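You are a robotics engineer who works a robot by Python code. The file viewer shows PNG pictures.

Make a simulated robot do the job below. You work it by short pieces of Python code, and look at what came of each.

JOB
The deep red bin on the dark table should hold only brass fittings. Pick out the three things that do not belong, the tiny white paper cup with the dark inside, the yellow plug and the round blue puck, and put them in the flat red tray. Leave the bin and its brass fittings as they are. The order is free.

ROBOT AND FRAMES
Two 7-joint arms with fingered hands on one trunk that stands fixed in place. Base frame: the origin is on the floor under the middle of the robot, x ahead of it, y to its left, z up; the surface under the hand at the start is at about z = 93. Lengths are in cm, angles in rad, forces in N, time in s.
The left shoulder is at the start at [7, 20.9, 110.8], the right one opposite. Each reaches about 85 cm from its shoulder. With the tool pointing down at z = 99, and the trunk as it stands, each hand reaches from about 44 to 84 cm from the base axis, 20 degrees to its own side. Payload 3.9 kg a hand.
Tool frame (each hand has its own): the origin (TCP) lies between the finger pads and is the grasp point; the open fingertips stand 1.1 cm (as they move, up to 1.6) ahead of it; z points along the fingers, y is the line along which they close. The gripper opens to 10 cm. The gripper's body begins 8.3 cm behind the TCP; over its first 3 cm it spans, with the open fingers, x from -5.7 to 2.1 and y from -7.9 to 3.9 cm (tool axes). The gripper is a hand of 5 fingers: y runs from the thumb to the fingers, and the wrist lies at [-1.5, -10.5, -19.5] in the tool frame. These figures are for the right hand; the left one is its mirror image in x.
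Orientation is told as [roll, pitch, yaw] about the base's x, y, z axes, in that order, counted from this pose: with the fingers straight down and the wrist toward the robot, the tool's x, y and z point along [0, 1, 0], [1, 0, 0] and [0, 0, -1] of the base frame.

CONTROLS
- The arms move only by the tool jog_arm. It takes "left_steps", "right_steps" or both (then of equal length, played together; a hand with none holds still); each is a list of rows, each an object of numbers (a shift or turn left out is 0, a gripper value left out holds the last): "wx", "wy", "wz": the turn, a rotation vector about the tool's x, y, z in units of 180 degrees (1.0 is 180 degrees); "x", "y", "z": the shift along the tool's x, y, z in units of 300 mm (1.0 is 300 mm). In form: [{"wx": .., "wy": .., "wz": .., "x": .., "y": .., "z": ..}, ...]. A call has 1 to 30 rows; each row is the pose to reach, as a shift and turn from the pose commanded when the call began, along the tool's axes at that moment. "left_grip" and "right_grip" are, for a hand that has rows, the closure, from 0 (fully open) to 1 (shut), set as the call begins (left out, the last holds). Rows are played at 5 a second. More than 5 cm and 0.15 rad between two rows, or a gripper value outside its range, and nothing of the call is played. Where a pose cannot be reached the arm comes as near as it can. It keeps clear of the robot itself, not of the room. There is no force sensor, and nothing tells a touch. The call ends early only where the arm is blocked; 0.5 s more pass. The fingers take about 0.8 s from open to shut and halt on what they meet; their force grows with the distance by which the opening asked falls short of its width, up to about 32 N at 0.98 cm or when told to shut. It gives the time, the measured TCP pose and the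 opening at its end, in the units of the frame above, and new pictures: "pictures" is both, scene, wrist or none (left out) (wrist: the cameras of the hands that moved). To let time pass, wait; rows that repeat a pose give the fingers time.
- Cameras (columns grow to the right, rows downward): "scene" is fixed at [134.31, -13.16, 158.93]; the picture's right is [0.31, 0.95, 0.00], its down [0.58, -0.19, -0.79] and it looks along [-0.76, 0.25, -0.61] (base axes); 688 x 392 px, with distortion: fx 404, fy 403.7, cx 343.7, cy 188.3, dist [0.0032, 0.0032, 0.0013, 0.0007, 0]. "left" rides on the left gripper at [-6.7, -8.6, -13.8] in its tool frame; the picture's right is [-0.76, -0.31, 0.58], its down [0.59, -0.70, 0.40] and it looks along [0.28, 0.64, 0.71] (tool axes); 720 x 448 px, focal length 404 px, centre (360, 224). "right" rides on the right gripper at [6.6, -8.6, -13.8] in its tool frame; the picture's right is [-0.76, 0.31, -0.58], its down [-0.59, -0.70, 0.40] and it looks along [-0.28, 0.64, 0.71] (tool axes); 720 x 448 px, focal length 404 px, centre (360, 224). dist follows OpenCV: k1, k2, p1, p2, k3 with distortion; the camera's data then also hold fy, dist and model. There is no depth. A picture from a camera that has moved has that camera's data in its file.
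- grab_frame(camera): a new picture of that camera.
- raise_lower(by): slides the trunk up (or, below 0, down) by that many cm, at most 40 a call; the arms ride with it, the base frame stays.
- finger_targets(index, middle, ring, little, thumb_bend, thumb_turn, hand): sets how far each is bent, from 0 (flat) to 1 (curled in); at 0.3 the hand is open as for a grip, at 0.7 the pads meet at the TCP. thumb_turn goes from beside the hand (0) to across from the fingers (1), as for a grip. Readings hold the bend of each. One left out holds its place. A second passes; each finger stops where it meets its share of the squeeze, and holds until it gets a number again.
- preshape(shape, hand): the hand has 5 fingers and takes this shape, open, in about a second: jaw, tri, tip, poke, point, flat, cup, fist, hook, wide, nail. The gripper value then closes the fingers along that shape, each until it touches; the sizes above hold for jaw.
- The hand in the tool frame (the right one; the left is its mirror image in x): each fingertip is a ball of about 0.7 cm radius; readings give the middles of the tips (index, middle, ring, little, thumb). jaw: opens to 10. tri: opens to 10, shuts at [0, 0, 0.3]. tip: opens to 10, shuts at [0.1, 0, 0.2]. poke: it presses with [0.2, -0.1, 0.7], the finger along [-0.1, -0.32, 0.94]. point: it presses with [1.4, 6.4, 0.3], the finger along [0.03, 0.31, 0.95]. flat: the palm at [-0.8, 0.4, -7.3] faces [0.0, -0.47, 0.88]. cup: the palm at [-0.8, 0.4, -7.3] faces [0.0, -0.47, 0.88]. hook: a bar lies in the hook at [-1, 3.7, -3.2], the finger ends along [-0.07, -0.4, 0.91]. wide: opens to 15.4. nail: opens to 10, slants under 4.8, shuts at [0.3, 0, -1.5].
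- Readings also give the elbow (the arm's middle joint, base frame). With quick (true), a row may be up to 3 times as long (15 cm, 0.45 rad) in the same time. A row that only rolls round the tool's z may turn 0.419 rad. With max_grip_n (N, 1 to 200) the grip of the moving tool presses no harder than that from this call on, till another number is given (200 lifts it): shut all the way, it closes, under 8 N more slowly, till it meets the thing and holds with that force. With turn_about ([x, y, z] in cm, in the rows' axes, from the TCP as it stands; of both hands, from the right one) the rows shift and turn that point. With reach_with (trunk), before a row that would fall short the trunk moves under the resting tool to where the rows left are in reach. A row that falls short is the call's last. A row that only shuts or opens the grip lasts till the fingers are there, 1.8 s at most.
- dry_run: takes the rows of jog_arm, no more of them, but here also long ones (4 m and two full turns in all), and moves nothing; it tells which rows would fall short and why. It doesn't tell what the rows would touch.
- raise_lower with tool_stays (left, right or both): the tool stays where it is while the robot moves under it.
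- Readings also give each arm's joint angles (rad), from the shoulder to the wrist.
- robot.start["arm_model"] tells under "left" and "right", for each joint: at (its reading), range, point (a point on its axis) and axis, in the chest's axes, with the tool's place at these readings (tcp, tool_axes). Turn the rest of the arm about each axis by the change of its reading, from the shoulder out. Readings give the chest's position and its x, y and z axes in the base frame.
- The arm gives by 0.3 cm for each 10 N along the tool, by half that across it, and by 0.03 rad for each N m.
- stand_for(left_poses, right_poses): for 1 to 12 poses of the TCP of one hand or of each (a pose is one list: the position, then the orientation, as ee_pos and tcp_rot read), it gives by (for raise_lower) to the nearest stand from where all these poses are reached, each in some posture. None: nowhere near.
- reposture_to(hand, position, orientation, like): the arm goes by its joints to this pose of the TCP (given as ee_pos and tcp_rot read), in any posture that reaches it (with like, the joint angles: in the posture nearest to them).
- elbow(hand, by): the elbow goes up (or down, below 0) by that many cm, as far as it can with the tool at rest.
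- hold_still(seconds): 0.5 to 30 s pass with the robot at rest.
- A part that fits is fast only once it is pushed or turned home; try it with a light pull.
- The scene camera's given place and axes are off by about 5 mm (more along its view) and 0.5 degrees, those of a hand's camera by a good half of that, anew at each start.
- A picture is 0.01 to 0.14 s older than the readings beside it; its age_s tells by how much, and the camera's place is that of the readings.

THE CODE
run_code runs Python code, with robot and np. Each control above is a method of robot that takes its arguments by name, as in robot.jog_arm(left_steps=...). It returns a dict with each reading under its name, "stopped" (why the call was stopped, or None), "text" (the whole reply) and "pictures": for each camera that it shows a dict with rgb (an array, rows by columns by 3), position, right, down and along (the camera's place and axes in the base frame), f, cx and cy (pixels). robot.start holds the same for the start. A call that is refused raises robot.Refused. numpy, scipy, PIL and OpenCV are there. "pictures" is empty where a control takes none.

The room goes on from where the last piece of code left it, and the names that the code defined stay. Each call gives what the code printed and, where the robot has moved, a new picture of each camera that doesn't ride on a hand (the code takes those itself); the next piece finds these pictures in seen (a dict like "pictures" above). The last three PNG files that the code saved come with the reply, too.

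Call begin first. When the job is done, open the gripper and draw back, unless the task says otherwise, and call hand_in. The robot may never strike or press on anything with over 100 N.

Request:
begin()

```text
The code runs in /workdir/runs/start0.
time_s: 0.0
left_ee_pos: [39.33, 45.25, 116.93]
left_tcp_rot: [0.0, -0.001, 0.358]
left_opening: 9.99
left_shape: jaw
left_bend: [0.3, 0.3, 0.3, 0.3, 0.3, 0.98]
left_fingertips: [[-0.61, 5.58, -0.01], [1.16, 5.66, 0.41], [2.84, 5.79, 0.01], [4.31, 5.3, -2.11], [0.05, -5.74, 0.29]]
left_joint angles: [2.642, 1.658, 1.367, 1.951, -0.817, -2.396, 1.443]
left_elbow: [7.76, 49.79, 110.76]
right_ee_pos: [54.58, 0.01, 125.44]
right_tcp_rot: [0.0, -0.001, 0.358]
right_opening: 9.99
right_shape: jaw
right_bend: [0.3, 0.3, 0.3, 0.3, 0.3, 0.98]
right_fingertips: [[0.65, 5.53, -0.04], [-1.09, 5.74, 0.44], [-2.84, 5.7, 0.02], [-4.3, 5.35, -2.07], [0.0, -5.81, 0.35]]
right_joint angles: [2.681, 0.29, 0.983, 1.286, -0.415, -1.408, 0.845]
right_elbow: [21.16, -26.75, 135.1]
trunk travel left (down, up): [-75.0, 9.0]
chest position: [0.04, -0.04, 110.91]
chest axes: [[1.0, 0.0, 0.0], [0.0, 1.0, 0.0], [0.0, 0.0, 1.0]]
at 0 s; pictures: scene
```

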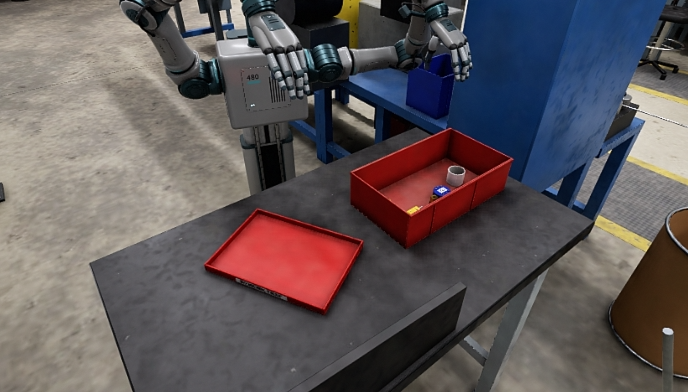

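```python
from PIL import Image
import cv2, json
print(robot.start.keys())
print(robot.start['arm_model'])
P={}
for c in ['scene','left','right']:
    r=robot.grab_frame(camera=c)
    p=r['pictures'][c]; P[c]=p
    print(c,{k:v for k,v in p.items() if k!='rgb'})
Image.fromarray(P['left']['rgb']).save('l.png')
Image.fromarray(P['right']['rgb']).save('r.png')
Image.fromarray(P['scene']['rgb'][110:260,330:530]).resize((1200,900),Image.BICUBIC).save('s.png')
```

```text
dict_keys(['stopped', 'text', 'time_s', 'left_ee_pos', 'left_tcp_rot', 'left_opening', 'left_shape', 'left_bend', 'left_fingertips', 'left_joint angles', 'left_elbow', 'right_ee_pos', 'right_tcp_rot', 'right_opening', 'right_shape', 'right_bend', 'right_fingertips', 'right_joint angles', 'right_elbow', 'trunk travel left (down, up)', 'chest position', 'chest axes', 'pictures', 'arm_model'])
{'left': {'at': [2.6433, 1.65719, 1.36729, 1.95075, -0.81751, -2.39669, 1.44339], 'range': [[-1.15192, 2.96706], [-0.40143, 2.56563], [-2.56563, 2.56563], [0.03491, 2.51327], [-2.86234, 2.86234], [-2.86234, 2.86234], [-3.00197, 3.00197]], 'point': [[7.0, 13.95, 0.0], [7.0, 20.87, 0.0], [6.64, 29.48, -0.65], [7.72, 49.83, 0.07], [14.93, 49.53, 8.62], [28.97, 42.86, 25.44], [32.08, 44.03, 21.05]], 'axis': [[0.0, -1.0, 0.0], [-0.8784, 0.0, 0.4779], [0.0412, -0.9963, 0.0758], [0.7641, -0.0174, -0.6449], [-0.6132, 0.291, -0.7343], [-0.8859, -0.4483, -0.119], [-0.5647, -0.2116, 0.7977]], 'slides': [False, False, False, False, False, False, False], 'tcp': [39.37, 45.16, 5.96], 'tool_axes': [[-0.35, 0.9367, 0.0007], [0.9368, 0.35, 0.0015], [0.0012, 0.0012, -1.0]]}, 'right': {'at': [2.681, 0.28903, 0.98332, 1.28683, -0.41556, -1.40796, 0.84422], 'range': [[-1.15192, 2.96706], [-0.40143, 2.56563], [-2.56563, 2.56563], [0.03491, 2.51327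], [-2.86234, 2.86234], [-2.86234, 2.86234], [-3.00197, 3.00197]], 'point': [[7.0, -13.95, 0.0], [7.0, -20.88, 0.0], [10.68, -23.34, 7.42], [21.06, -26.72, 24.64], [29.29, -20.8, 29.36], [45.26, -5.09, 34.13], [48.36, -3.93, 29.74]], 'axis': [[0.0, -1.0, 0.0], [0.8958, 0.0, -0.4445], [0.426, -0.2851, 0.8586], [-0.6754, 0.5312, 0.5115], [0.6972, 0.686, 0.2082], [0.9678, -0.2516, -0.0097], [0.5638, 0.2113, -0.7985]], 'slides': [False, False, False, False, False, False, False], 'tcp': [54.59, 0.01, 14.64], 'tool_axes': [[-0.3509, 0.9364, 0.0], [0.9364, 0.3509, 0.0003], [0.0003, 0.0001, -1.0]]}}
scene {'position': array([134.31, -13.16, 158.93]), 'right': array([0.3115, 0.9503, 0.    ]), 'down': array([ 0.5768, -0.1891, -0.7947]), 'along': array([-0.7551,  0.2475, -0.607 ]), 'f': 404.0, 'cx': 343.7, 'cy': 188.3, 'fy': 403.7, 'dist': array([0.0032, 0.0032, 0.0013, 0.0007, 0.    ]), 'model': 'radial', 'age_s': 0.075}
left {'position': array([ 33.69,  35.88, 130.5 ]), 'right': array([-0.0191, -0.8148, -0.5794]), 'down': array([-0.8646,  0.3045, -0.3998]), 'along': array([ 0.5022,  0.4933, -0.7102]), 'f': 404.2, 'cx': 360.0, 'cy': 224.0, 'age_s': 0.038}
right {'position': array([ 44.18,   3.32, 139.33]), 'right': array([ 0.5528, -0.6001,  0.5782]), 'down': array([-0.4508, -0.7989, -0.3981]), 'along': array([ 0.7009, -0.0405, -0.7121]), 'f': 404.2, 'cx': 360.0, 'cy': 224.0, 'age_s': 0.027}
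at 0 s; pictures: l.png, r.png, s.png
```

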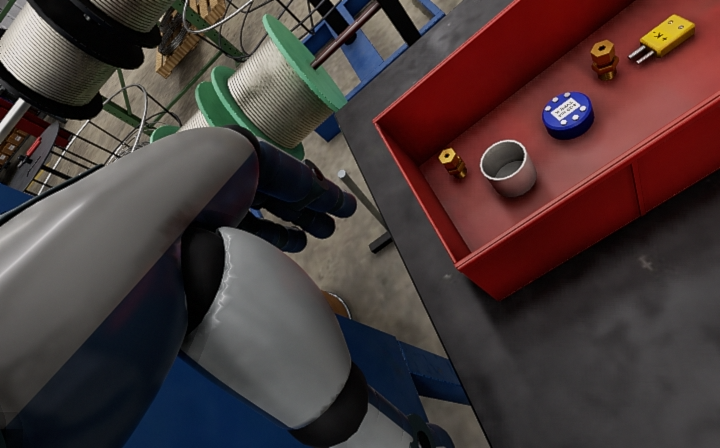

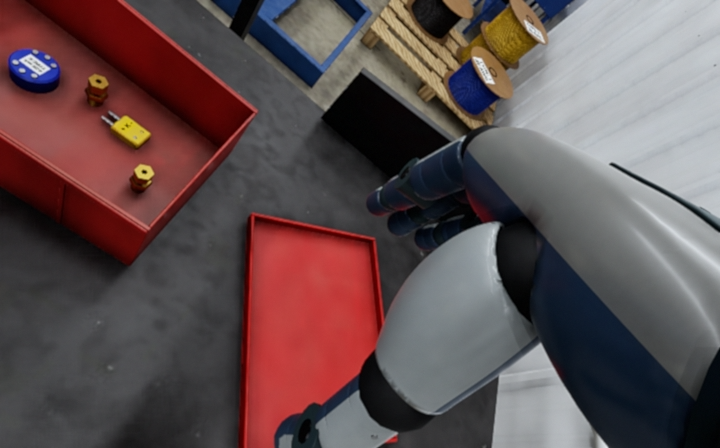

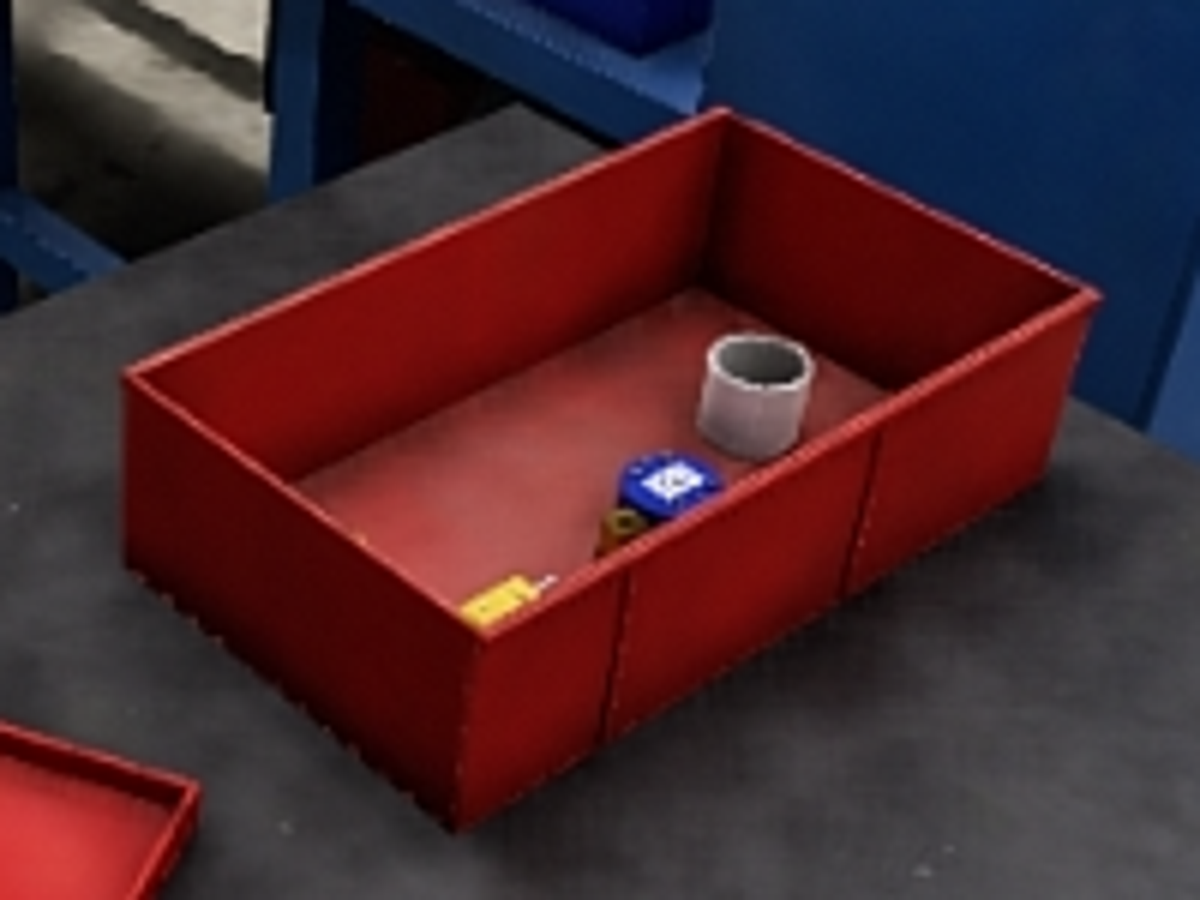

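```python
from scipy.spatial.transform import Rotation as Rot
np.set_printoptions(precision=2,suppress=True,linewidth=150)
def ray(p,u,v):
    x=(u-p['cx'])/p['f']; y=(v-p['cy'])/p.get('fy',p['f'])
    if 'dist' in p:
        K=np.array([[p['f'],0,p['cx']],[0,p['fy'],p['cy']],[0,0,1]])
        x,y=cv2.undistortPoints(np.array([[[u,v]]],float),K,np.array(p['dist']))[0,0]
    d=np.array(p['along'])+x*np.array(p['right'])+y*np.array(p['down'])
    return np.array(p['position'],float),d/np.linalg.norm(d)
def atz(p,u,v,z):
    o,d=ray(p,u,v); return o+d*(z-o[2])/d[2]
def tri(*obs):
    A=np.zeros((3,3));b=np.zeros(3);rs=[]
    for p,u,v in obs:
        o,d=ray(p,u,v);M=np.eye(3)-np.outer(d,d);A+=M;b+=M@o;rs.append((o,M))
    X=np.linalg.solve(A,b)
    return X,np.array([np.linalg.norm(M@(X-o)) for o,M in rs])
def proj(p,X):
    d=np.array(X,float)-p['position']; z=d@p['along']
    return np.array([p['cx']+p['f']*(d@p['right'])/z,p['cy']+p['f']*(d@p['down'])/z])
S,L,R_=P['scene'],P['left'],P['right']
def sc(u,v): return (S,330+(u+.5)/6-.5,110+(v+.5)/6-.5)
print('A',tri(sc(125,372),(R_,148,232)))
print('Ab',tri(sc(125,568),(R_,128,265)))
print('B',tri(sc(722,110),(L,456,265)))
print('C',tri(sc(1100,295),(L,374,121)))
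print('D',tri(sc(482,637),(R_,257,111)))
print('cup top',tri(sc(760,360),(L,503,160)))
print('puck top',tri(sc(672,483),(L,566,108),(R_,34,65)))
print('fit mid',tri(sc(622,522),(L,603,48),(R_,98,81)))
print('plug',tri(sc(495,600),(L,668,33),(R_,131,129)))
print('tray',tri((S,363,241),(R_,250,214)),tri((S,326,311),(R_,375,238)))
for u,v in [(257,209),(363,241),(326,311),(205,266)]: print(atz(S,u,v,95))
for u,v in [(90,263),(417,127),(594,222)]: print('table',atz(S,u,v,93))
print(atz(L,449,155,96),atz(R_,144,172,96))
```

```text
A (array([ 58.65,  12.96, 102.72]), array([0.39, 0.39]))
Ab (array([58.79, 13.17, 92.6 ]), array([0.24, 0.24]))
B (array([ 46.84,  46.8 , 102.59]), array([0.53, 0.53]))
C (array([ 66.19,  53.65, 102.63]), array([0.52, 0.52]))
D (array([ 77.81,  19.89, 102.72]), array([0.13, 0.13]))
cup top (array([58.92, 42.63, 97.02]), array([0.63, 0.63]))
puck top (array([63.22, 36.13, 95.04]), array([0.63, 0.62, 0.29]))
fit mid (array([66.89, 31.56, 96.83]), array([0.57, 0.62, 0.19]))
plug (array([67.44, 26.14, 94.56]), array([0.29, 0.47, 0.22]))
tray (array([73.74, 11.04, 94.18]), array([0.23, 0.23])) (array([89.17, -2.16, 94.49]), array([0.28, 0.28]))
[56.1  -9.82 95.  ]
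[74.49 10.97 95.  ]
[89.56 -1.97 95.  ]
[ 71.1  -22.84  95.  ]
table [ 60.43 -46.72  93.  ]
table [27.71 47.66 93.  ]
table [83.84 67.07 93.  ]
[62.63 47.62 96.  ] [64.89 20.43 96.  ]
at 0 s; pictures: none, as the robot has not moved
```

```python
R0=np.array([[0,1,0],[1,0,0],[0,0,-1.]]).T
def Rof(rpy): return Rot.from_euler('xyz',rpy).as_matrix()@R0
def rpyof(R): return Rot.from_matrix(R@R0.T).as_euler('xyz')
last=robot.start
CMD={h:(np.array(last[h+'_ee_pos'],float),Rof(last[h+'_tcp_rot'])) for h in ['left','right']}
def sync(h):
    CMD[h]=(np.array(last[h+'_ee_pos'],float),Rof(last[h+'_tcp_rot']))
def rows_to(h,pos,R,step=3.0,astep=0.1,start=None):
    p0,Ra=start if start is not None else CMD[h]
    d=Ra.T@(np.array(pos,float)-p0); w=Rot.from_matrix(Ra.T@R).as_rotvec()
    n=max(1,int(np.ceil(max(np.linalg.norm(d)/step,np.linalg.norm(w)/astep))))
    return [dict(x=d[0]*k/n/30,y=d[1]*k/n/30,z=d[2]*k/n/30,wx=w[0]*k/n/np.pi,wy=w[1]*k/n/np.pi,wz=w[2]*k/n/np.pi) for k in range(1,n+1)]
def show(h,r=None):
    r=r or last
    print(h,'t',r['time_s'],'pos',r[h+'_ee_pos'],'rot',r[h+'_tcp_rot'],'open',r[h+'_opening'],'elbow',r[h+'_elbow'],'q',r[h+'_joint angles'],'stopped',r['stopped'])
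def move(h,pos,rpy=None,step=3.0,astep=0.1,grip=None,pics=None,quiet=False,**kw):
    global last
    R=CMD[h][1] if rpy is None else (Rof(rpy) if np.ndim(rpy)==1 else rpy)
    rows=rows_to(h,pos,R,step,astep)
    assert len(rows)<=30,len(rows)
    a={h+'_steps':rows}
    if grip is not None: a[h+'_grip']=grip
    if pics: a['pictures']=pics
    r=robot.jog_arm(**a,**kw); last=r
    CMD[h]=(np.array(pos,float),R)
    err=np.linalg.norm(np.array(r[h+'_ee_pos'])-pos)
    if not quiet: show(h,r)
    if r['stopped'] or err>0.6:
        print('!!',r['text']); 
        if r['stopped']: sync(h)
        raise RuntimeError('short %.2f'%err)
    return r
def dry(h,pos,rpy,start=None):
    R=Rof(rpy) if np.ndim(rpy)==1 else rpy
    return robot.dry_run(**{h+'_steps':rows_to(h,pos,R,4.5,0.14)})['text']
V={}
def snap(name,c='left',save=True):
    r=robot.grab_frame(camera=c); p=r['pictures'][c]
    if c!='scene':
        p['tcp']=np.array(last[c+'_ee_pos']); p['R']=Rof(last[c+'_tcp_rot']); p['tips']=np.array(last[c+'_fingertips'])
    V[name]=p
    if save: Image.fromarray(p['rgb']).resize((p['rgb'].shape[1]*2,p['rgb'].shape[0]*2),Image.BICUBIC).save(name+'.png')
    return p
V['L0']=L;V['R0']=R_;V['S0']=S
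print(dry('left',[52,38,112],[0,0,0.358]))
print(dry('right',[48,-30,122],[0,0,0.0]))
```

```text
every row is in reach
left fingertips at the last pose, as now bent (base frame): [[57.4, 39.3, 111.9], [57.0, 40.9, 111.5], [56.5, 42.6, 111.9], [55.5, 43.8, 114.0], [46.6, 35.9, 111.6]]
every row is in reach
right fingertips at the last pose, as now bent (base frame): [[53.5, -29.4, 122.0], [53.7, -31.1, 121.6], [53.7, -32.8, 122.0], [53.3, -34.3, 124.1], [42.2, -30.0, 121.7]]
at 0 s; pictures: scene
```

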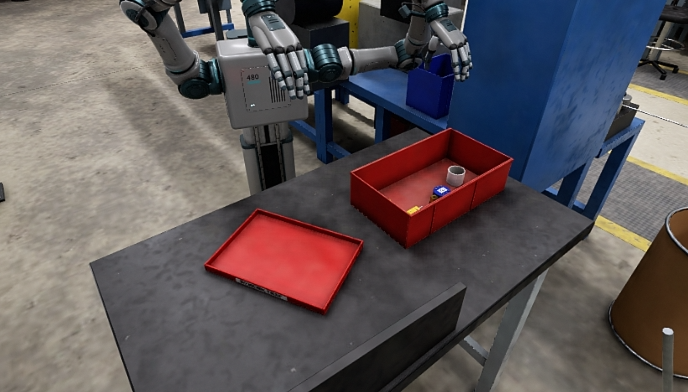

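```python
move('right',[48,-32,122],[0,0,0.0])
move('left',[53,36,112],[0,0,0.358])
snap('L1')
move('left',[58,24,110],[0,0,0.358])
snap('L2')
```

```text
right t 2.7 pos [48.09, -31.98, 121.99] rot [-0.003, -0.002, 0.0] open 9.99 elbow [13.56, -46.84, 121.97] q [2.702, 1.21, 1.162, 1.737, -0.77, -1.941, 1.124] stopped None
left t 4.5 pos [52.98, 35.92, 111.71] rot [0.0, 0.001, 0.358] open 9.99 elbow [14.7, 47.52, 118.29] q [2.442, 1.285, 1.173, 1.829, -1.147, -1.833, 1.415] stopped None
left t 6.1 pos [57.85, 23.96, 109.87] rot [0.002, -0.001, 0.358] open 9.99 elbow [21.77, 42.6, 123.57] q [2.347, 0.93, 1.143, 1.752, -1.159, -1.702, 1.635] stopped None
at 6 s; pictures: scene, L1.png, L2.png
```

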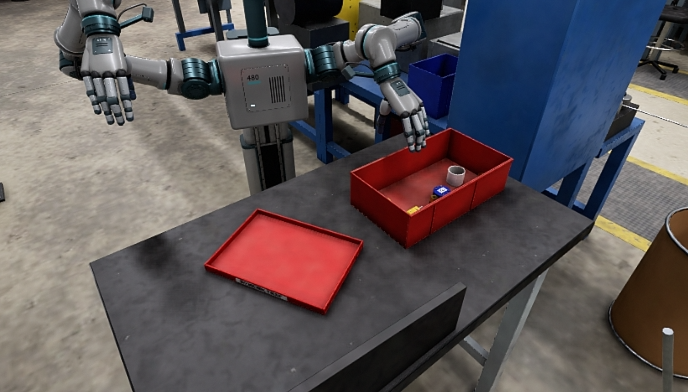

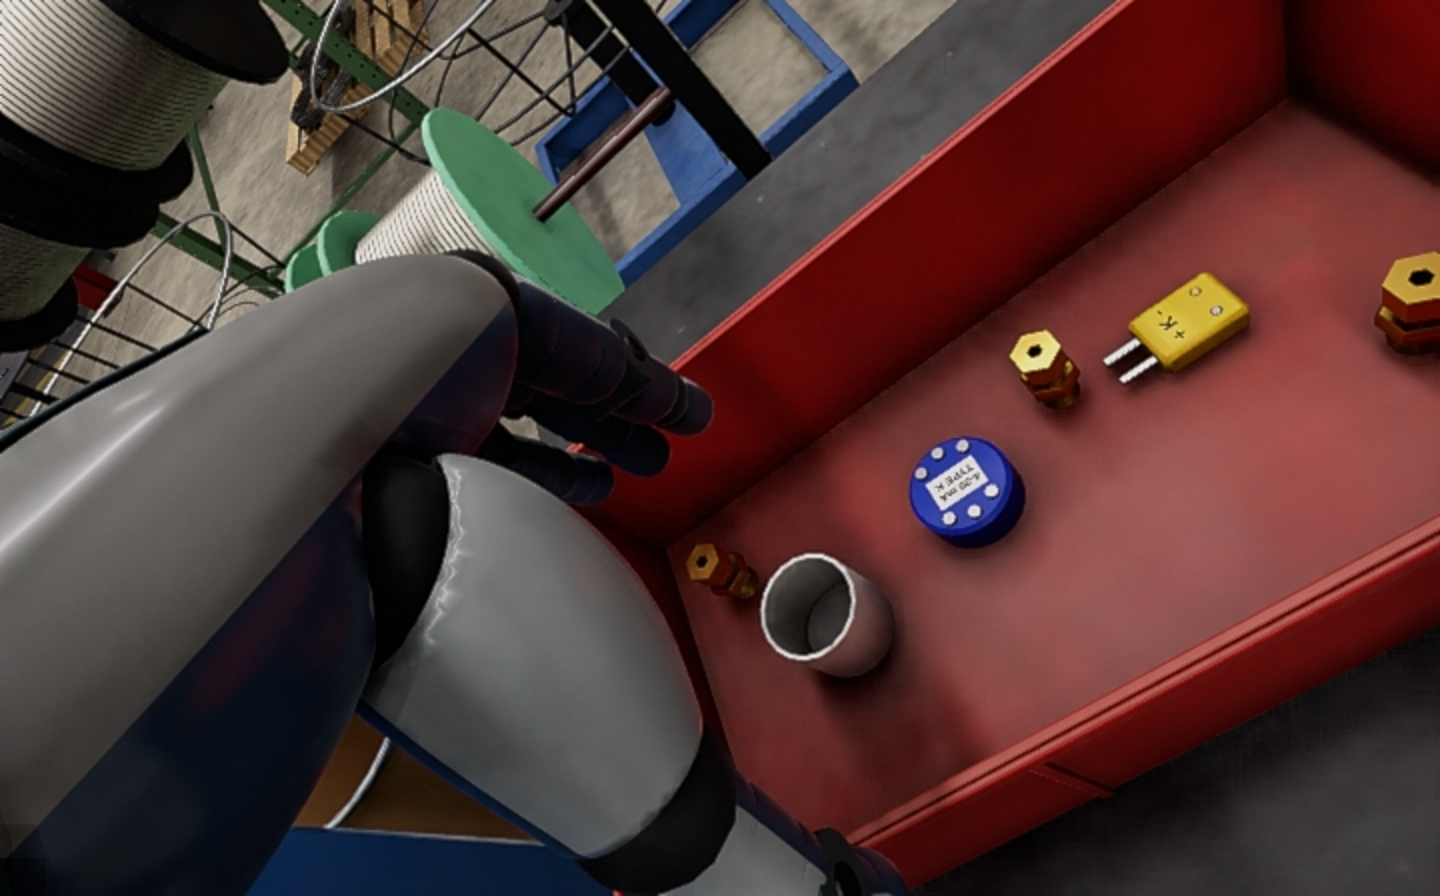

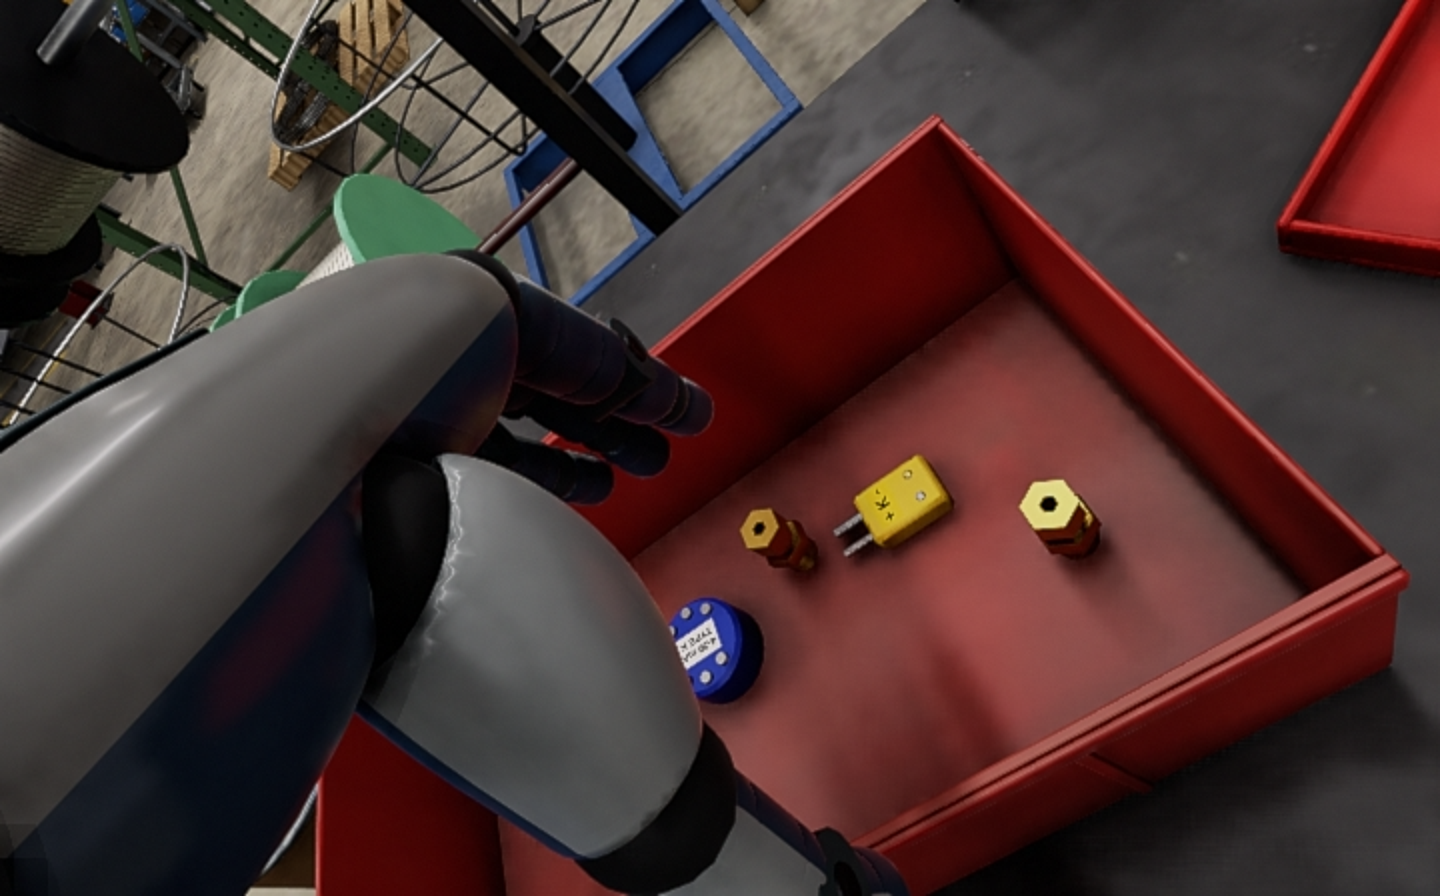

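```python
move('left',[60,30,110],[0,0,0.95])
snap('L3')
move('left',[58,42,110],[0,0,0.358])
snap('L4')
move('left',[58,42,110],[0,0,-0.25])
snap('L5')
```

```text
left t 7.8 pos [60.08, 29.84, 109.84] rot [0.005, 0.004, 0.949] open 9.99 elbow [23.64, 39.17, 125.89] q [2.374, 0.77, 0.988, 1.525, -1.03, -1.965, 2.162] stopped None
left t 9.5 pos [58.03, 41.8, 109.73] rot [0.002, -0.003, 0.358] open 9.99 elbow [16.79, 47.34, 118.45] q [2.349, 1.232, 1.136, 1.578, -1.234, -1.632, 1.155] stopped None
left t 11.3 pos [58.15, 41.93, 109.86] rot [0.002, 0.001, -0.251] open 9.99 elbow [16.78, 47.44, 117.63] q [2.274, 1.251, 1.21, 1.4, -0.902, -1.513, 0.328] stopped None
at 11 s; pictures: scene, L3.png, L4.png, L5.png
```

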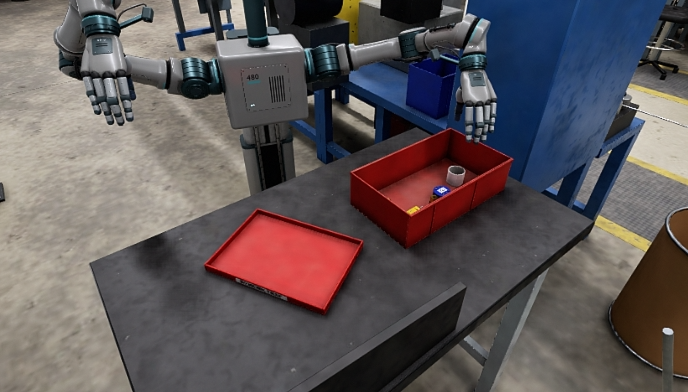

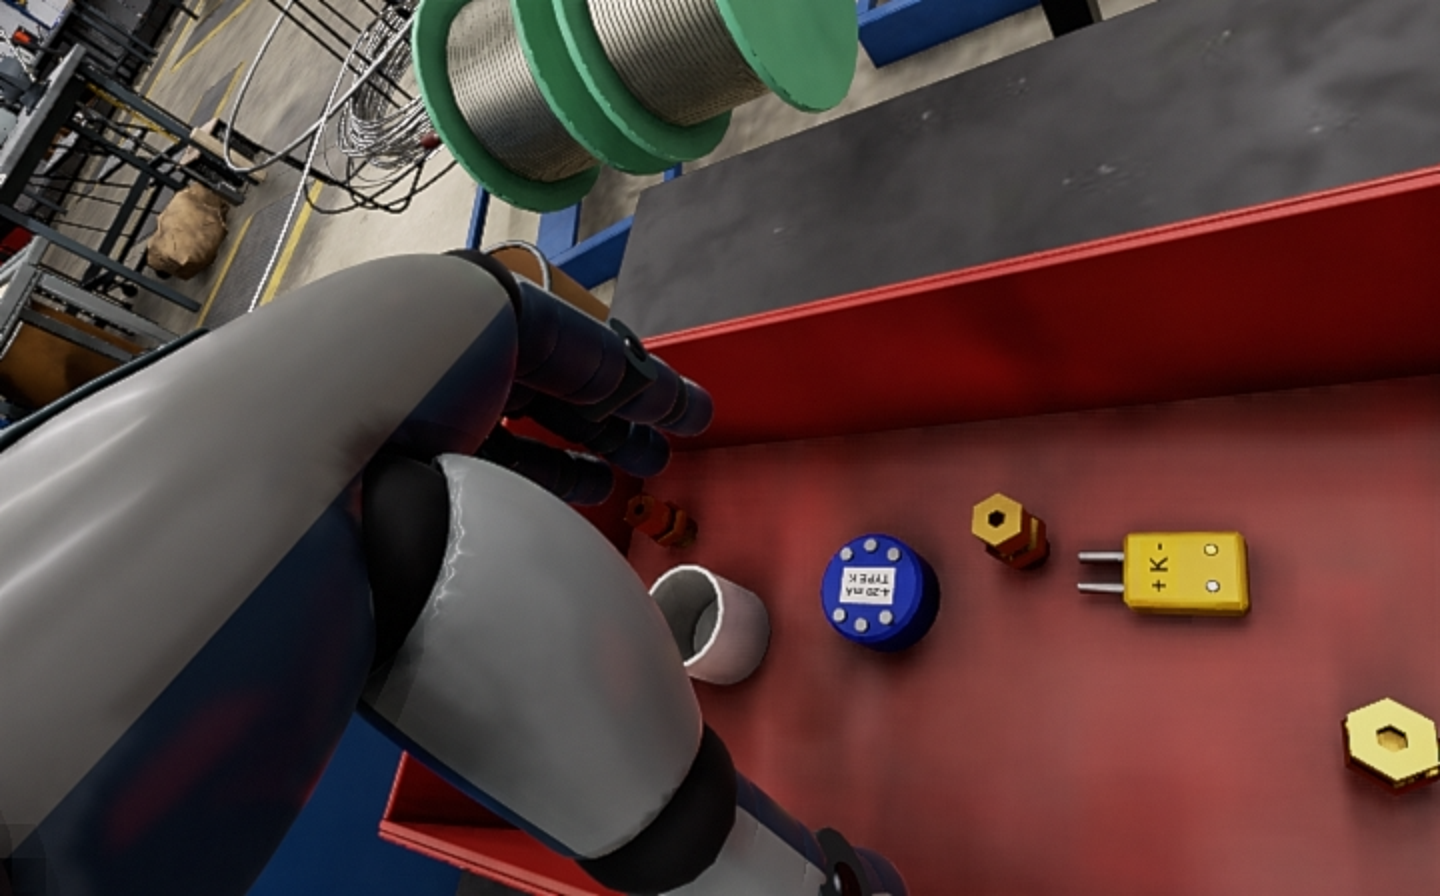

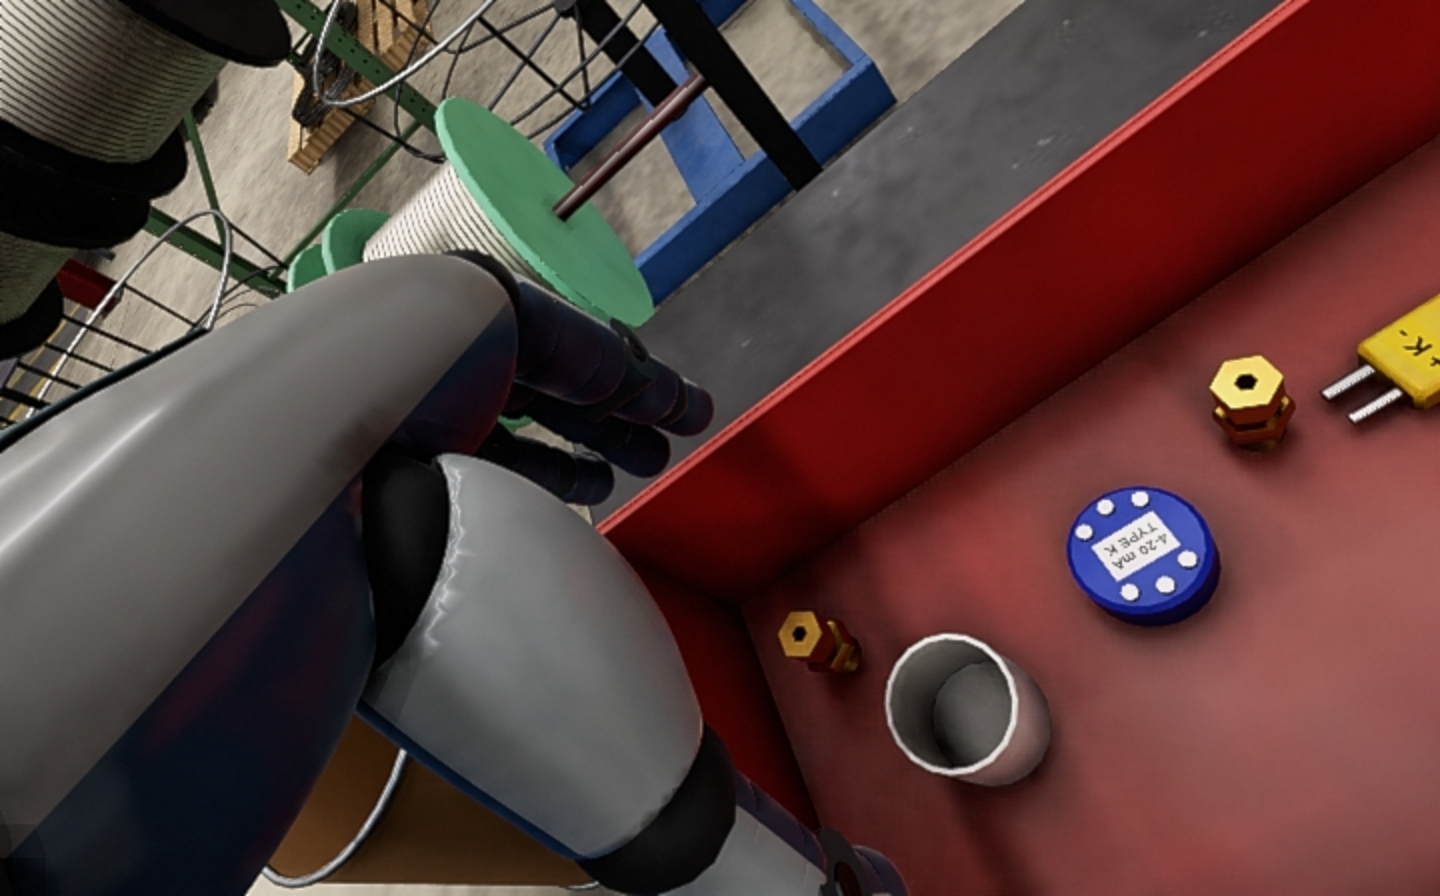

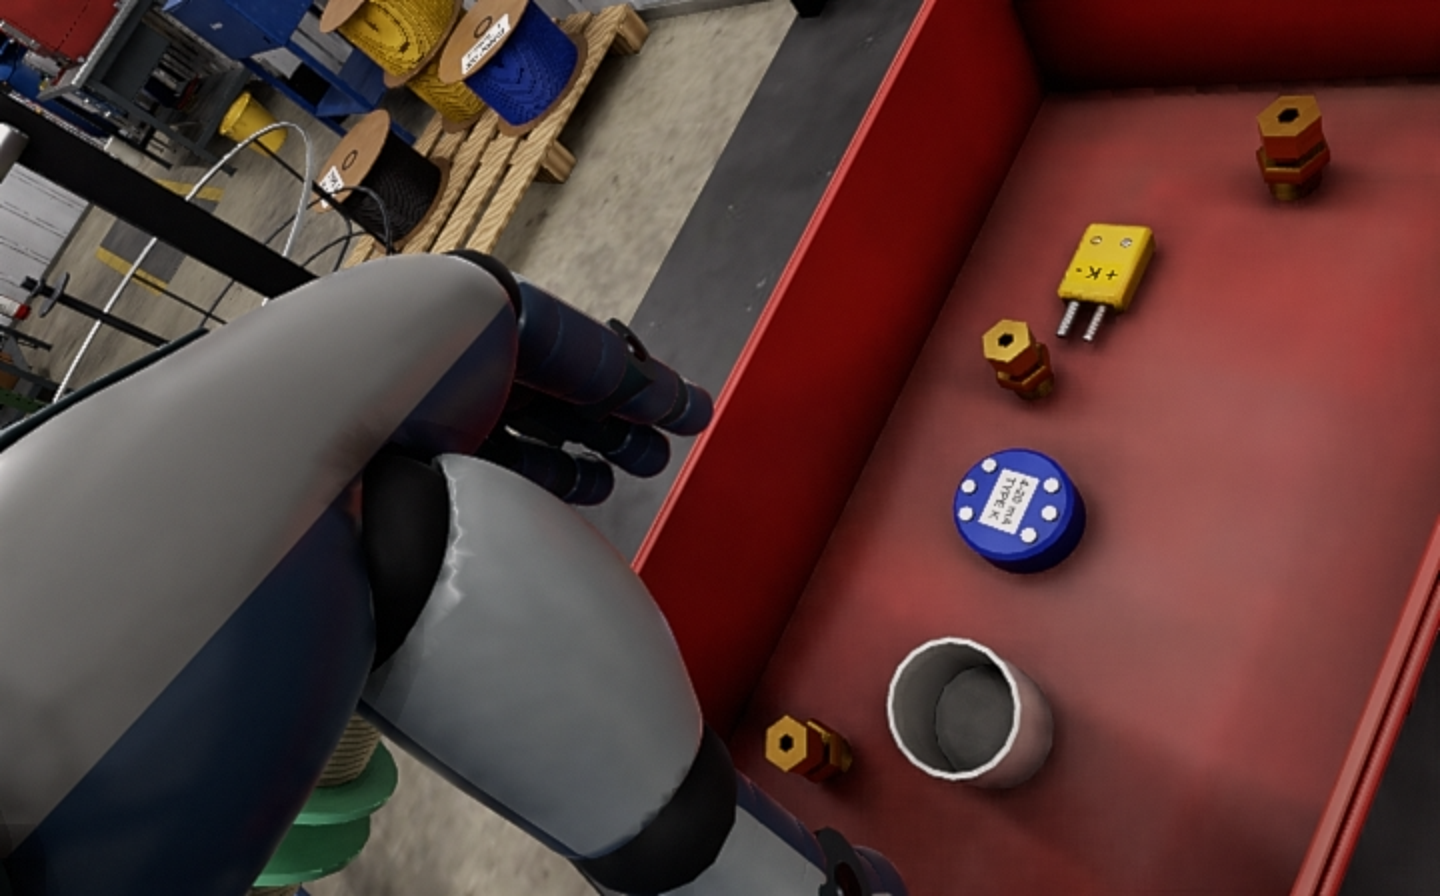

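```python
from scipy.optimize import least_squares
OB={'fitM':{'L1':(1035,351),'L2':(759,528),'L3':(996,518),'L4':(1246,382),'L5':(1006,341),'L0':(1206,96)},
'fitN':{'L1':(1422,277),'L2':(1048,503),'L3':(1391,738),'L5':(1289,116)},
'fitF':{'L1':(703,562),'L4':(799,633),'L5':(786,743),'L3':(641,510),'L0':(896,311)},
's1':{'L1':(1195,291),'L2':(908,474),'L3':(1211,549),'L5':(1097,240)},
's2':{'L1':(1216,311),'L2':(921,496),'L3':(1213,586),'L5':(1126,243)},
'a':{'L1':(921,473),'L3':(846,553),'L4':(1084,532),'L5':(966,513)},
'b':{'L1':(938,453),'L3':(870,545),'L4':(1105,507),'L5':(968,486),'L2':(686,613)},
'c':{'L1':(963,445),'L3':(893,553),'L4':(1140,498),'L5':(989,465),'L2':(706,608)},
'd':{'L1':(949,518),'L3':(839,615),'L4':(1130,592),'L5':(1029,535)},
'e':{'L1':(974,511),'L3':(861,624),'L4':(1166,584),'L5':(1049,512),'L2':(706,677)},
'f':{'L1':(992,491),'L3':(886,617),'L4':(1187,559),'L5':(1051,485),'L2':(721,658)},
'Df':{'L1':(1288,97),'L2':(1016,277),'L5':(1045,95)},
'Cf':{'L1':(667,547),'L4':(741,603)},
'cup':{'L1':(807,607),'L4':(952,705),'L5':(954,708),'L0':(1006,320)},
}
def h2(u,v): return (u+.5)/2,(v+.5)/2
def corr(p,c,extra=None):
    Rc=np.array([p['right'],p['down'],p['along']]).T
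    q=dict(p); q['position']=np.array(p['position'])+Rc@c[:3]
    Rn=Rc@Rot.from_rotvec(c[3:6]).as_matrix()
    if extra is not None:
        q['position']=q['position']+extra[:3]; Rn=Rot.from_rotvec(extra[3:]).as_matrix()@Rn
    q['right'],q['down'],q['along']=Rn.T
    return q
names=list(OB); views=['L0','L1','L2','L3','L4','L5']
X0=np.array([tri(*[(V[v],*h2(*uv)) for v,uv in OB[n].items()])[0] for n in names])
for n,x in zip(names,X0): print(n,x,tri(*[(V[v],*h2(*uv)) for v,uv in OB[n].items()])[1])
def res(x):
    c=x[:6]; E=x[6:6+6*len(views)].reshape(-1,6); X=x[6+6*len(views):].reshape(-1,3); out=[]
    Q={v:corr(V[v],c,E[i]) for i,v in enumerate(views)}
    for n,Xn in zip(names,X):
        for v,uv in OB[n].items(): out+=list((proj(Q[v],Xn)-h2(*uv))/(0.5 if n not in('cup','Df','Cf') else 1.5))
    out+=list(c[:3]/0.3)+list(c[3:]/0.005)
    for e in E: out+=list(e[:3]/0.05)+list(e[3:]/0.002)
    return np.array(out)
s=least_squares(res,np.r_[np.zeros(6+6*len(views)),X0.ravel()])
CL=s.x[:6]; print('cal',CL[:3],np.degrees(CL[3:]),s.cost)
F=dict(zip(names,s.x[6+6*len(views):].reshape(-1,3)))
for n in names: print(n,F[n])
Q={v:corr(V[v],CL,s.x[6+6*i:12+6*i]) for i,v in enumerate(views)}
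```

```text
fitM [66.4  31.08 97.11] [0.07 0.12 0.1  0.08 0.15 0.08]
fitN [64.09 19.61 97.14] [0.07 0.09 0.08 0.17]
fitF [61.65 47.49 97.01] [0.03 0.06 0.17 0.08 0.14]
s1 [68.08 25.18 94.74] [0.05 0.06 0.07 0.16]
s2 [66.96 24.79 94.68] [0.04 0.07 0.05 0.12]
a [63.53 37.02 95.45] [0.09 0.11 0.07 0.1 ]
b [64.19 36.15 95.56] [0.1  0.06 0.07 0.1  0.09]
c [64.19 35.05 95.55] [0.1  0.1  0.07 0.13 0.08]
d [61.16 36.15 95.45] [0.09 0.09 0.05 0.11]
e [61.16 35.08 95.56] [0.06 0.11 0.07 0.12 0.08]
f [61.82 34.27 95.53] [0.09 0.08 0.06 0.11 0.11]
Df [76.58 19.32 93.56] [0.06 0.06 0.04]
Cf [64.62 52.06 94.03] [0.03 0.03]
cup [58.06 41.93 97.49] [0.11 0.09 0.18 0.07]
cal [-0.23  0.07  0.15] [-0.08  0.03 -0.21] 11.033063213832227
fitM [66.37 31.34 97.18]
fitN [64.07 19.9  97.29]
fitF [61.58 47.69 97.1 ]
s1 [68.03 25.44 94.88]
s2 [66.92 25.05 94.81]
a [63.45 37.19 95.69]
b [64.13 36.35 95.7 ]
c [64.14 35.25 95.69]
d [61.1  36.33 95.68]
e [61.12 35.27 95.71]
f [61.78 34.47 95.67]
Df [76.59 19.65 93.63]
Cf [64.68 52.47 93.79]
cup [58.1  42.17 97.44]
at 11 s; pictures: none, as the robot has not moved
```

```python
def A2(v,u,w,z): return atz(Q[v],*h2(u,w),z)
def T2(**k): return tri(*[(Q[v],*h2(*uv)) for v,uv in k.items()])
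def circ(pts):
    pts=np.array(pts)[:,:2]; A=np.c_[2*pts,np.ones(len(pts))]; x=np.linalg.lstsq(A,(pts**2).sum(1),rcond=None)[0]
    return x[:2],np.sqrt(x[2]+x[:2]@x[:2])
print('cup rim',circ([A2('L4',u,w,97.44) for u,w in [(886,700),(945,633),(1018,712),(960,777),(905,655),(1000,660)]]))
print('cup rim',circ([A2('L5',u,w,97.44) for u,w in [(888,705),(948,637),(1021,712),(960,780)]]))
print('puck',circ([A2('L4',u,w,95.55) for u,w in [(1067,548),(1133,487),(1213,560),(1150,613)]]))
print('plug corners L3',[A2('L3',u,w,94.8) for u,w in [(1124,533),(1243,531),(1246,603),(1124,604)]])
print('pins',T2(L1=(1106,361),L2=(837,532),L3=(1080,556),L4=(1325,394),L5=(1061,333)),T2(L1=(1122,380),L2=(846,553),L3=(1079,588),L4=(1353,417),L5=(1089,338)))
print('D rim',A2('L2',937,117,103.2),'A rim',A2('L2',1408,575,103.2),'B',A2('L3',380,833,103.2))
print('C rim',T2(L0=(748,242),L1=(570,447)),'B rim',T2(L0=(912,530),L3=(380,833)))
def overlay(p,polys,name,scale=2,crop=None):
    im=cv2.resize(p['rgb'],None,fx=scale,fy=scale,interpolation=cv2.INTER_CUBIC)
    for pl in polys:
        pts=np.array([proj(p,X)*scale-.5 for X in pl])
        cv2.polylines(im,[np.round(pts*16).astype(np.int32)],True,(0,255,0),1,cv2.LINE_AA,4)
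    if crop: im=im[crop[1]:crop[3],crop[0]:crop[2]]
    Image.fromarray(im).save(name)
def ring(c,r,z): return [[c[0]+r*np.cos(a),c[1]+r*np.sin(a),z] for a in np.linspace(0,2*np.pi,48)]
pk=np.mean([F[k] for k in 'abcdef'],0); print(pk)
overlay(Q['L5'],[ring(F['cup'],1.95,97.44),ring(F['cup'],1.95,93.5),ring(pk,2.1,95.55),ring(pk,2.1,93.5),ring(F['fitM'],0.9,97.2),ring(F['fitM'],.6,93.5)],'o.png',4,(1400,300,2800,1700))
```

```text
cup rim (array([58.16, 42.19]), np.float64(2.2006989306235223))
cup rim (array([58.18, 42.21]), np.float64(2.212797253745735))
puck (array([62.52, 35.79]), np.float64(2.15961734560353))
plug corners L3 [array([67.75, 28.05, 94.8 ]), array([68.9 , 24.82, 94.8 ]), array([66.71, 24.07, 94.8 ]), array([65.43, 27.22, 94.8 ])]
pins (array([66.64, 29.24, 94.29]), array([0.03, 0.04, 0.04, 0.06, 0.03])) (array([65.55, 28.87, 94.34]), array([0.02, 0.03, 0.04, 0.06, 0.03]))
D rim [ 77.09  19.31 103.2 ] A rim [ 57.99  12.45 103.2 ] B [ 45.99  46.12 103.2 ]
C rim (array([69.94, 55.72, 98.62]), array([0.14, 0.14])) B rim (array([ 46.08,  46.15, 103.3 ]), array([0.13, 0.13]))
[62.62 35.81 95.69]
at 11 s; pictures: o.png
```

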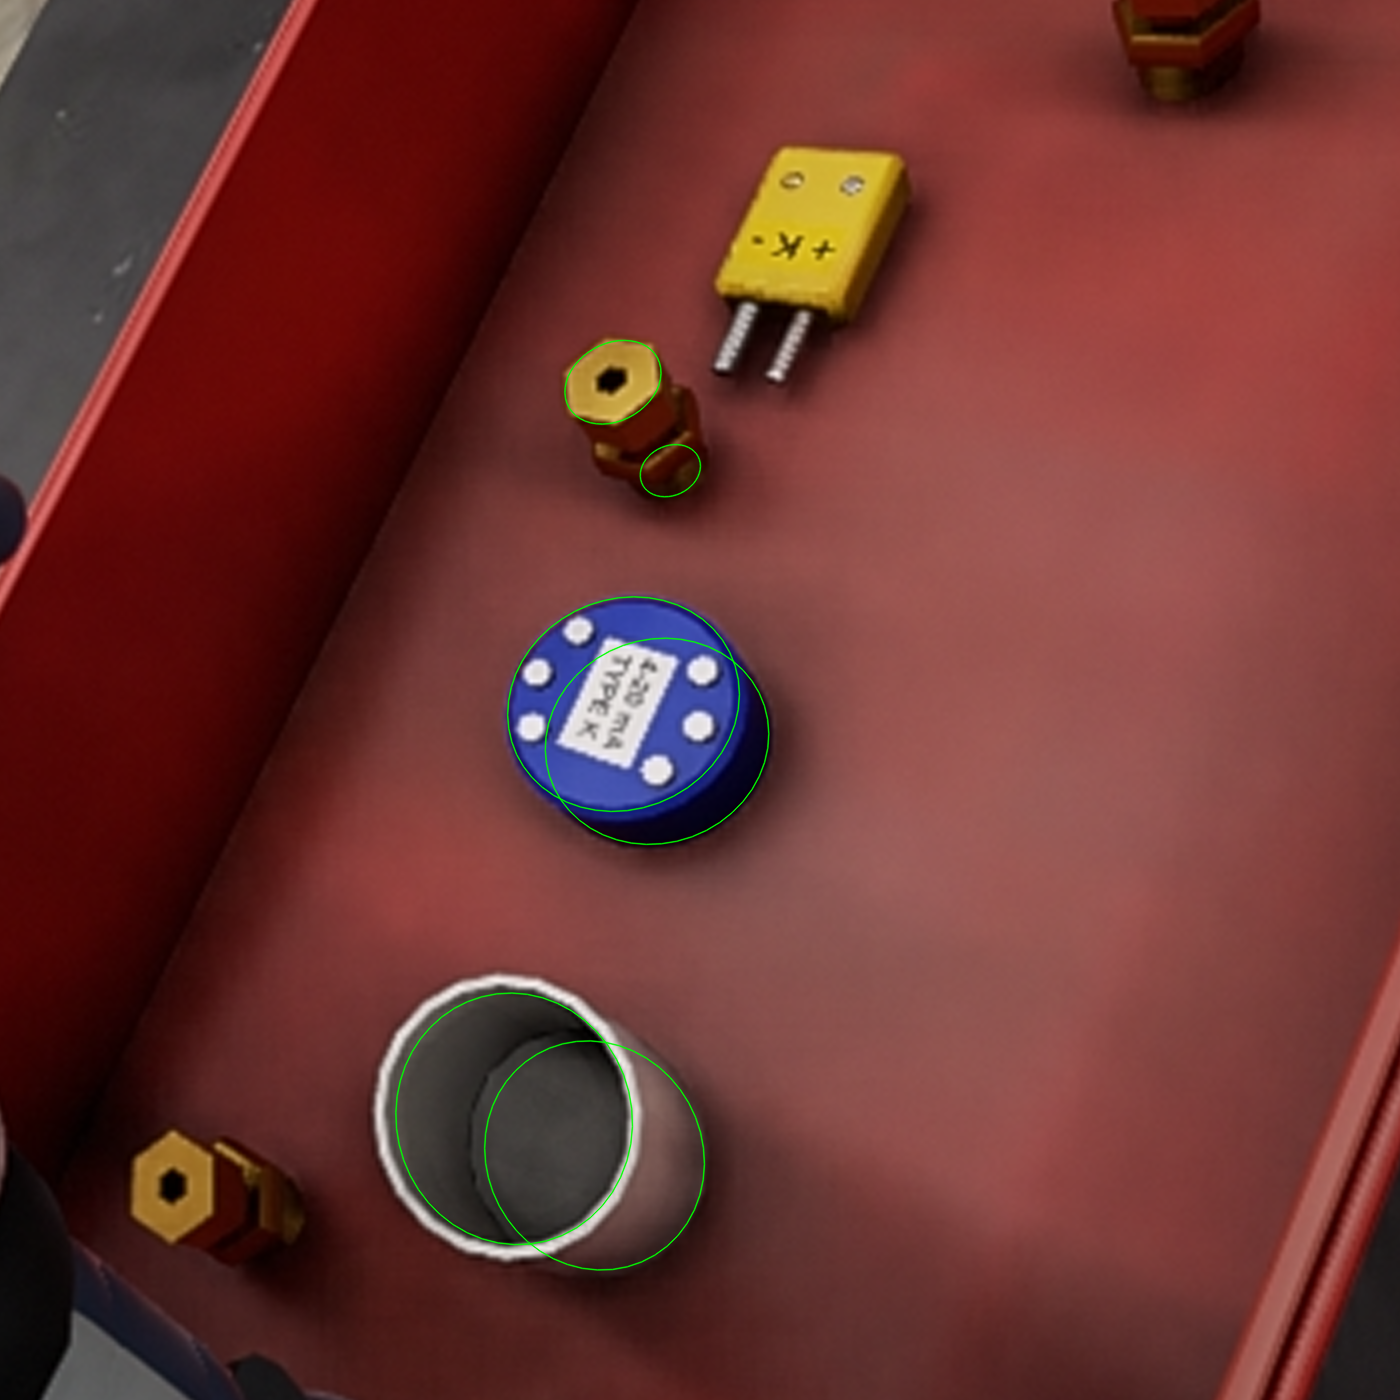

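```python
move('left',[58,30,116],[0,0,0.344])
def grip(g,h='left',n=1,**kw):
    global last
    last=robot.jog_arm(**{h+'_steps':[dict(x=0)]*n,h+'_grip':g},**kw); return last
def fing(h='left'): print(last[h+'_shape'],'open',last[h+'_opening'],'bend',last[h+'_bend'],'tips',last[h+'_fingertips'])
ims=[]
for sh in ['tri','tip','nail']:
    last=robot.preshape(shape=sh,hand='left'); fing()
    for g in [0.35,0.65]:
        grip(g); fing()
        a=robot.grab_frame(camera='left')['pictures']['left']['rgb']; b=robot.grab_frame(camera='scene')['pictures']['scene']['rgb']
        ims.append(np.hstack([a,cv2.resize(b[20:160,370:490],(384,448),interpolation=cv2.INTER_CUBIC)]))
for i in range(3): Image.fromarray(np.vstack(ims[2*i:2*i+2])).save('sh%d.png'%i)
```

```text
left t 13.0 pos [58.03, 30.01, 115.93] rot [-0.003, -0.005, 0.34] open 9.99 elbow [19.61, 43.44, 124.4] q [2.443, 0.986, 1.138, 1.611, -1.068, -1.756, 1.429] stopped None
tri open 9.99 bend [0.31, 0.3, 0.91, 0.91, 0.29, 0.98] tips [[-0.81, 5.51, -0.06], [0.9, 5.71, 0.4], [2.44, -1.6, -3.49], [3.44, -1.41, -4.21], [0.05, -5.74, 0.29]]
tri open 6.62 bend [0.44, 0.44, 0.94, 0.96, 0.44, 0.99] tips [[-0.91, 3.89, 0.39], [0.82, 3.91, 0.34], [2.43, -1.72, -4.07], [3.38, -1.49, -4.91], [0.03, -4.04, 0.3]]
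tri open 3.18 bend [0.56, 0.56, 0.94, 0.96, 0.57, 1.0] tips [[-0.95, 2.36, 0.38], [0.86, 2.45, 0.36], [2.43, -1.72, -4.07], [3.34, -1.56, -4.94], [0.0, -2.52, 0.36]]
tip open 9.92 bend [0.3, 0.88, 0.93, 0.96, 0.31, 0.99] tips [[-0.13, 5.6, -0.1], [0.89, -0.98, -2.72], [2.43, -1.72, -4.07], [3.34, -1.56, -4.94], [-0.02, -5.7, 0.34]]
tip open 6.8 bend [0.43, 0.91, 0.93, 0.96, 0.42, 1.0] tips [[-0.04, 4.02, 0.31], [0.9, -1.1, -3.22], [2.43, -1.72, -4.07], [3.34, -1.56, -4.94], [-0.08, -4.02, 0.35]]
tip open 3.11 bend [0.58, 0.92, 0.94, 0.96, 0.57, 1.0] tips [[-0.12, 2.07, 0.39], [0.85, -1.17, -3.35], [2.43, -1.72, -4.07], [3.34, -1.56, -4.94], [0.01, -2.4, 0.29]]
nail open 9.88 bend [0.3, 0.91, 0.94, 0.96, 0.29, 0.98] tips [[-0.07, 5.5, -0.07], [0.88, -1.12, -3.28], [2.43, -1.72, -4.07], [3.42, -1.64, -4.92], [0.04, -5.67, 0.27]]
nail open 6.48 bend [0.47, 0.91, 0.94, 0.96, 0.38, 1.0] tips [[0.01, 3.88, -0.17], [0.85, -1.17, -3.24], [2.43, -1.72, -4.07], [3.36, -1.56, -4.9], [0.11, -3.99, -0.15]]
nail open 3.23 bend [0.71, 0.92, 0.94, 0.96, 0.46, 1.0] tips [[-0.36, 2.19, -1.52], [0.82, -1.15, -3.42], [2.32, -1.65, -4.18], [3.31, -1.62, -5.03], [-0.28, -2.16, -1.46]]
at 23 s; pictures: scene, sh0.png, sh1.png, sh2.png
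```

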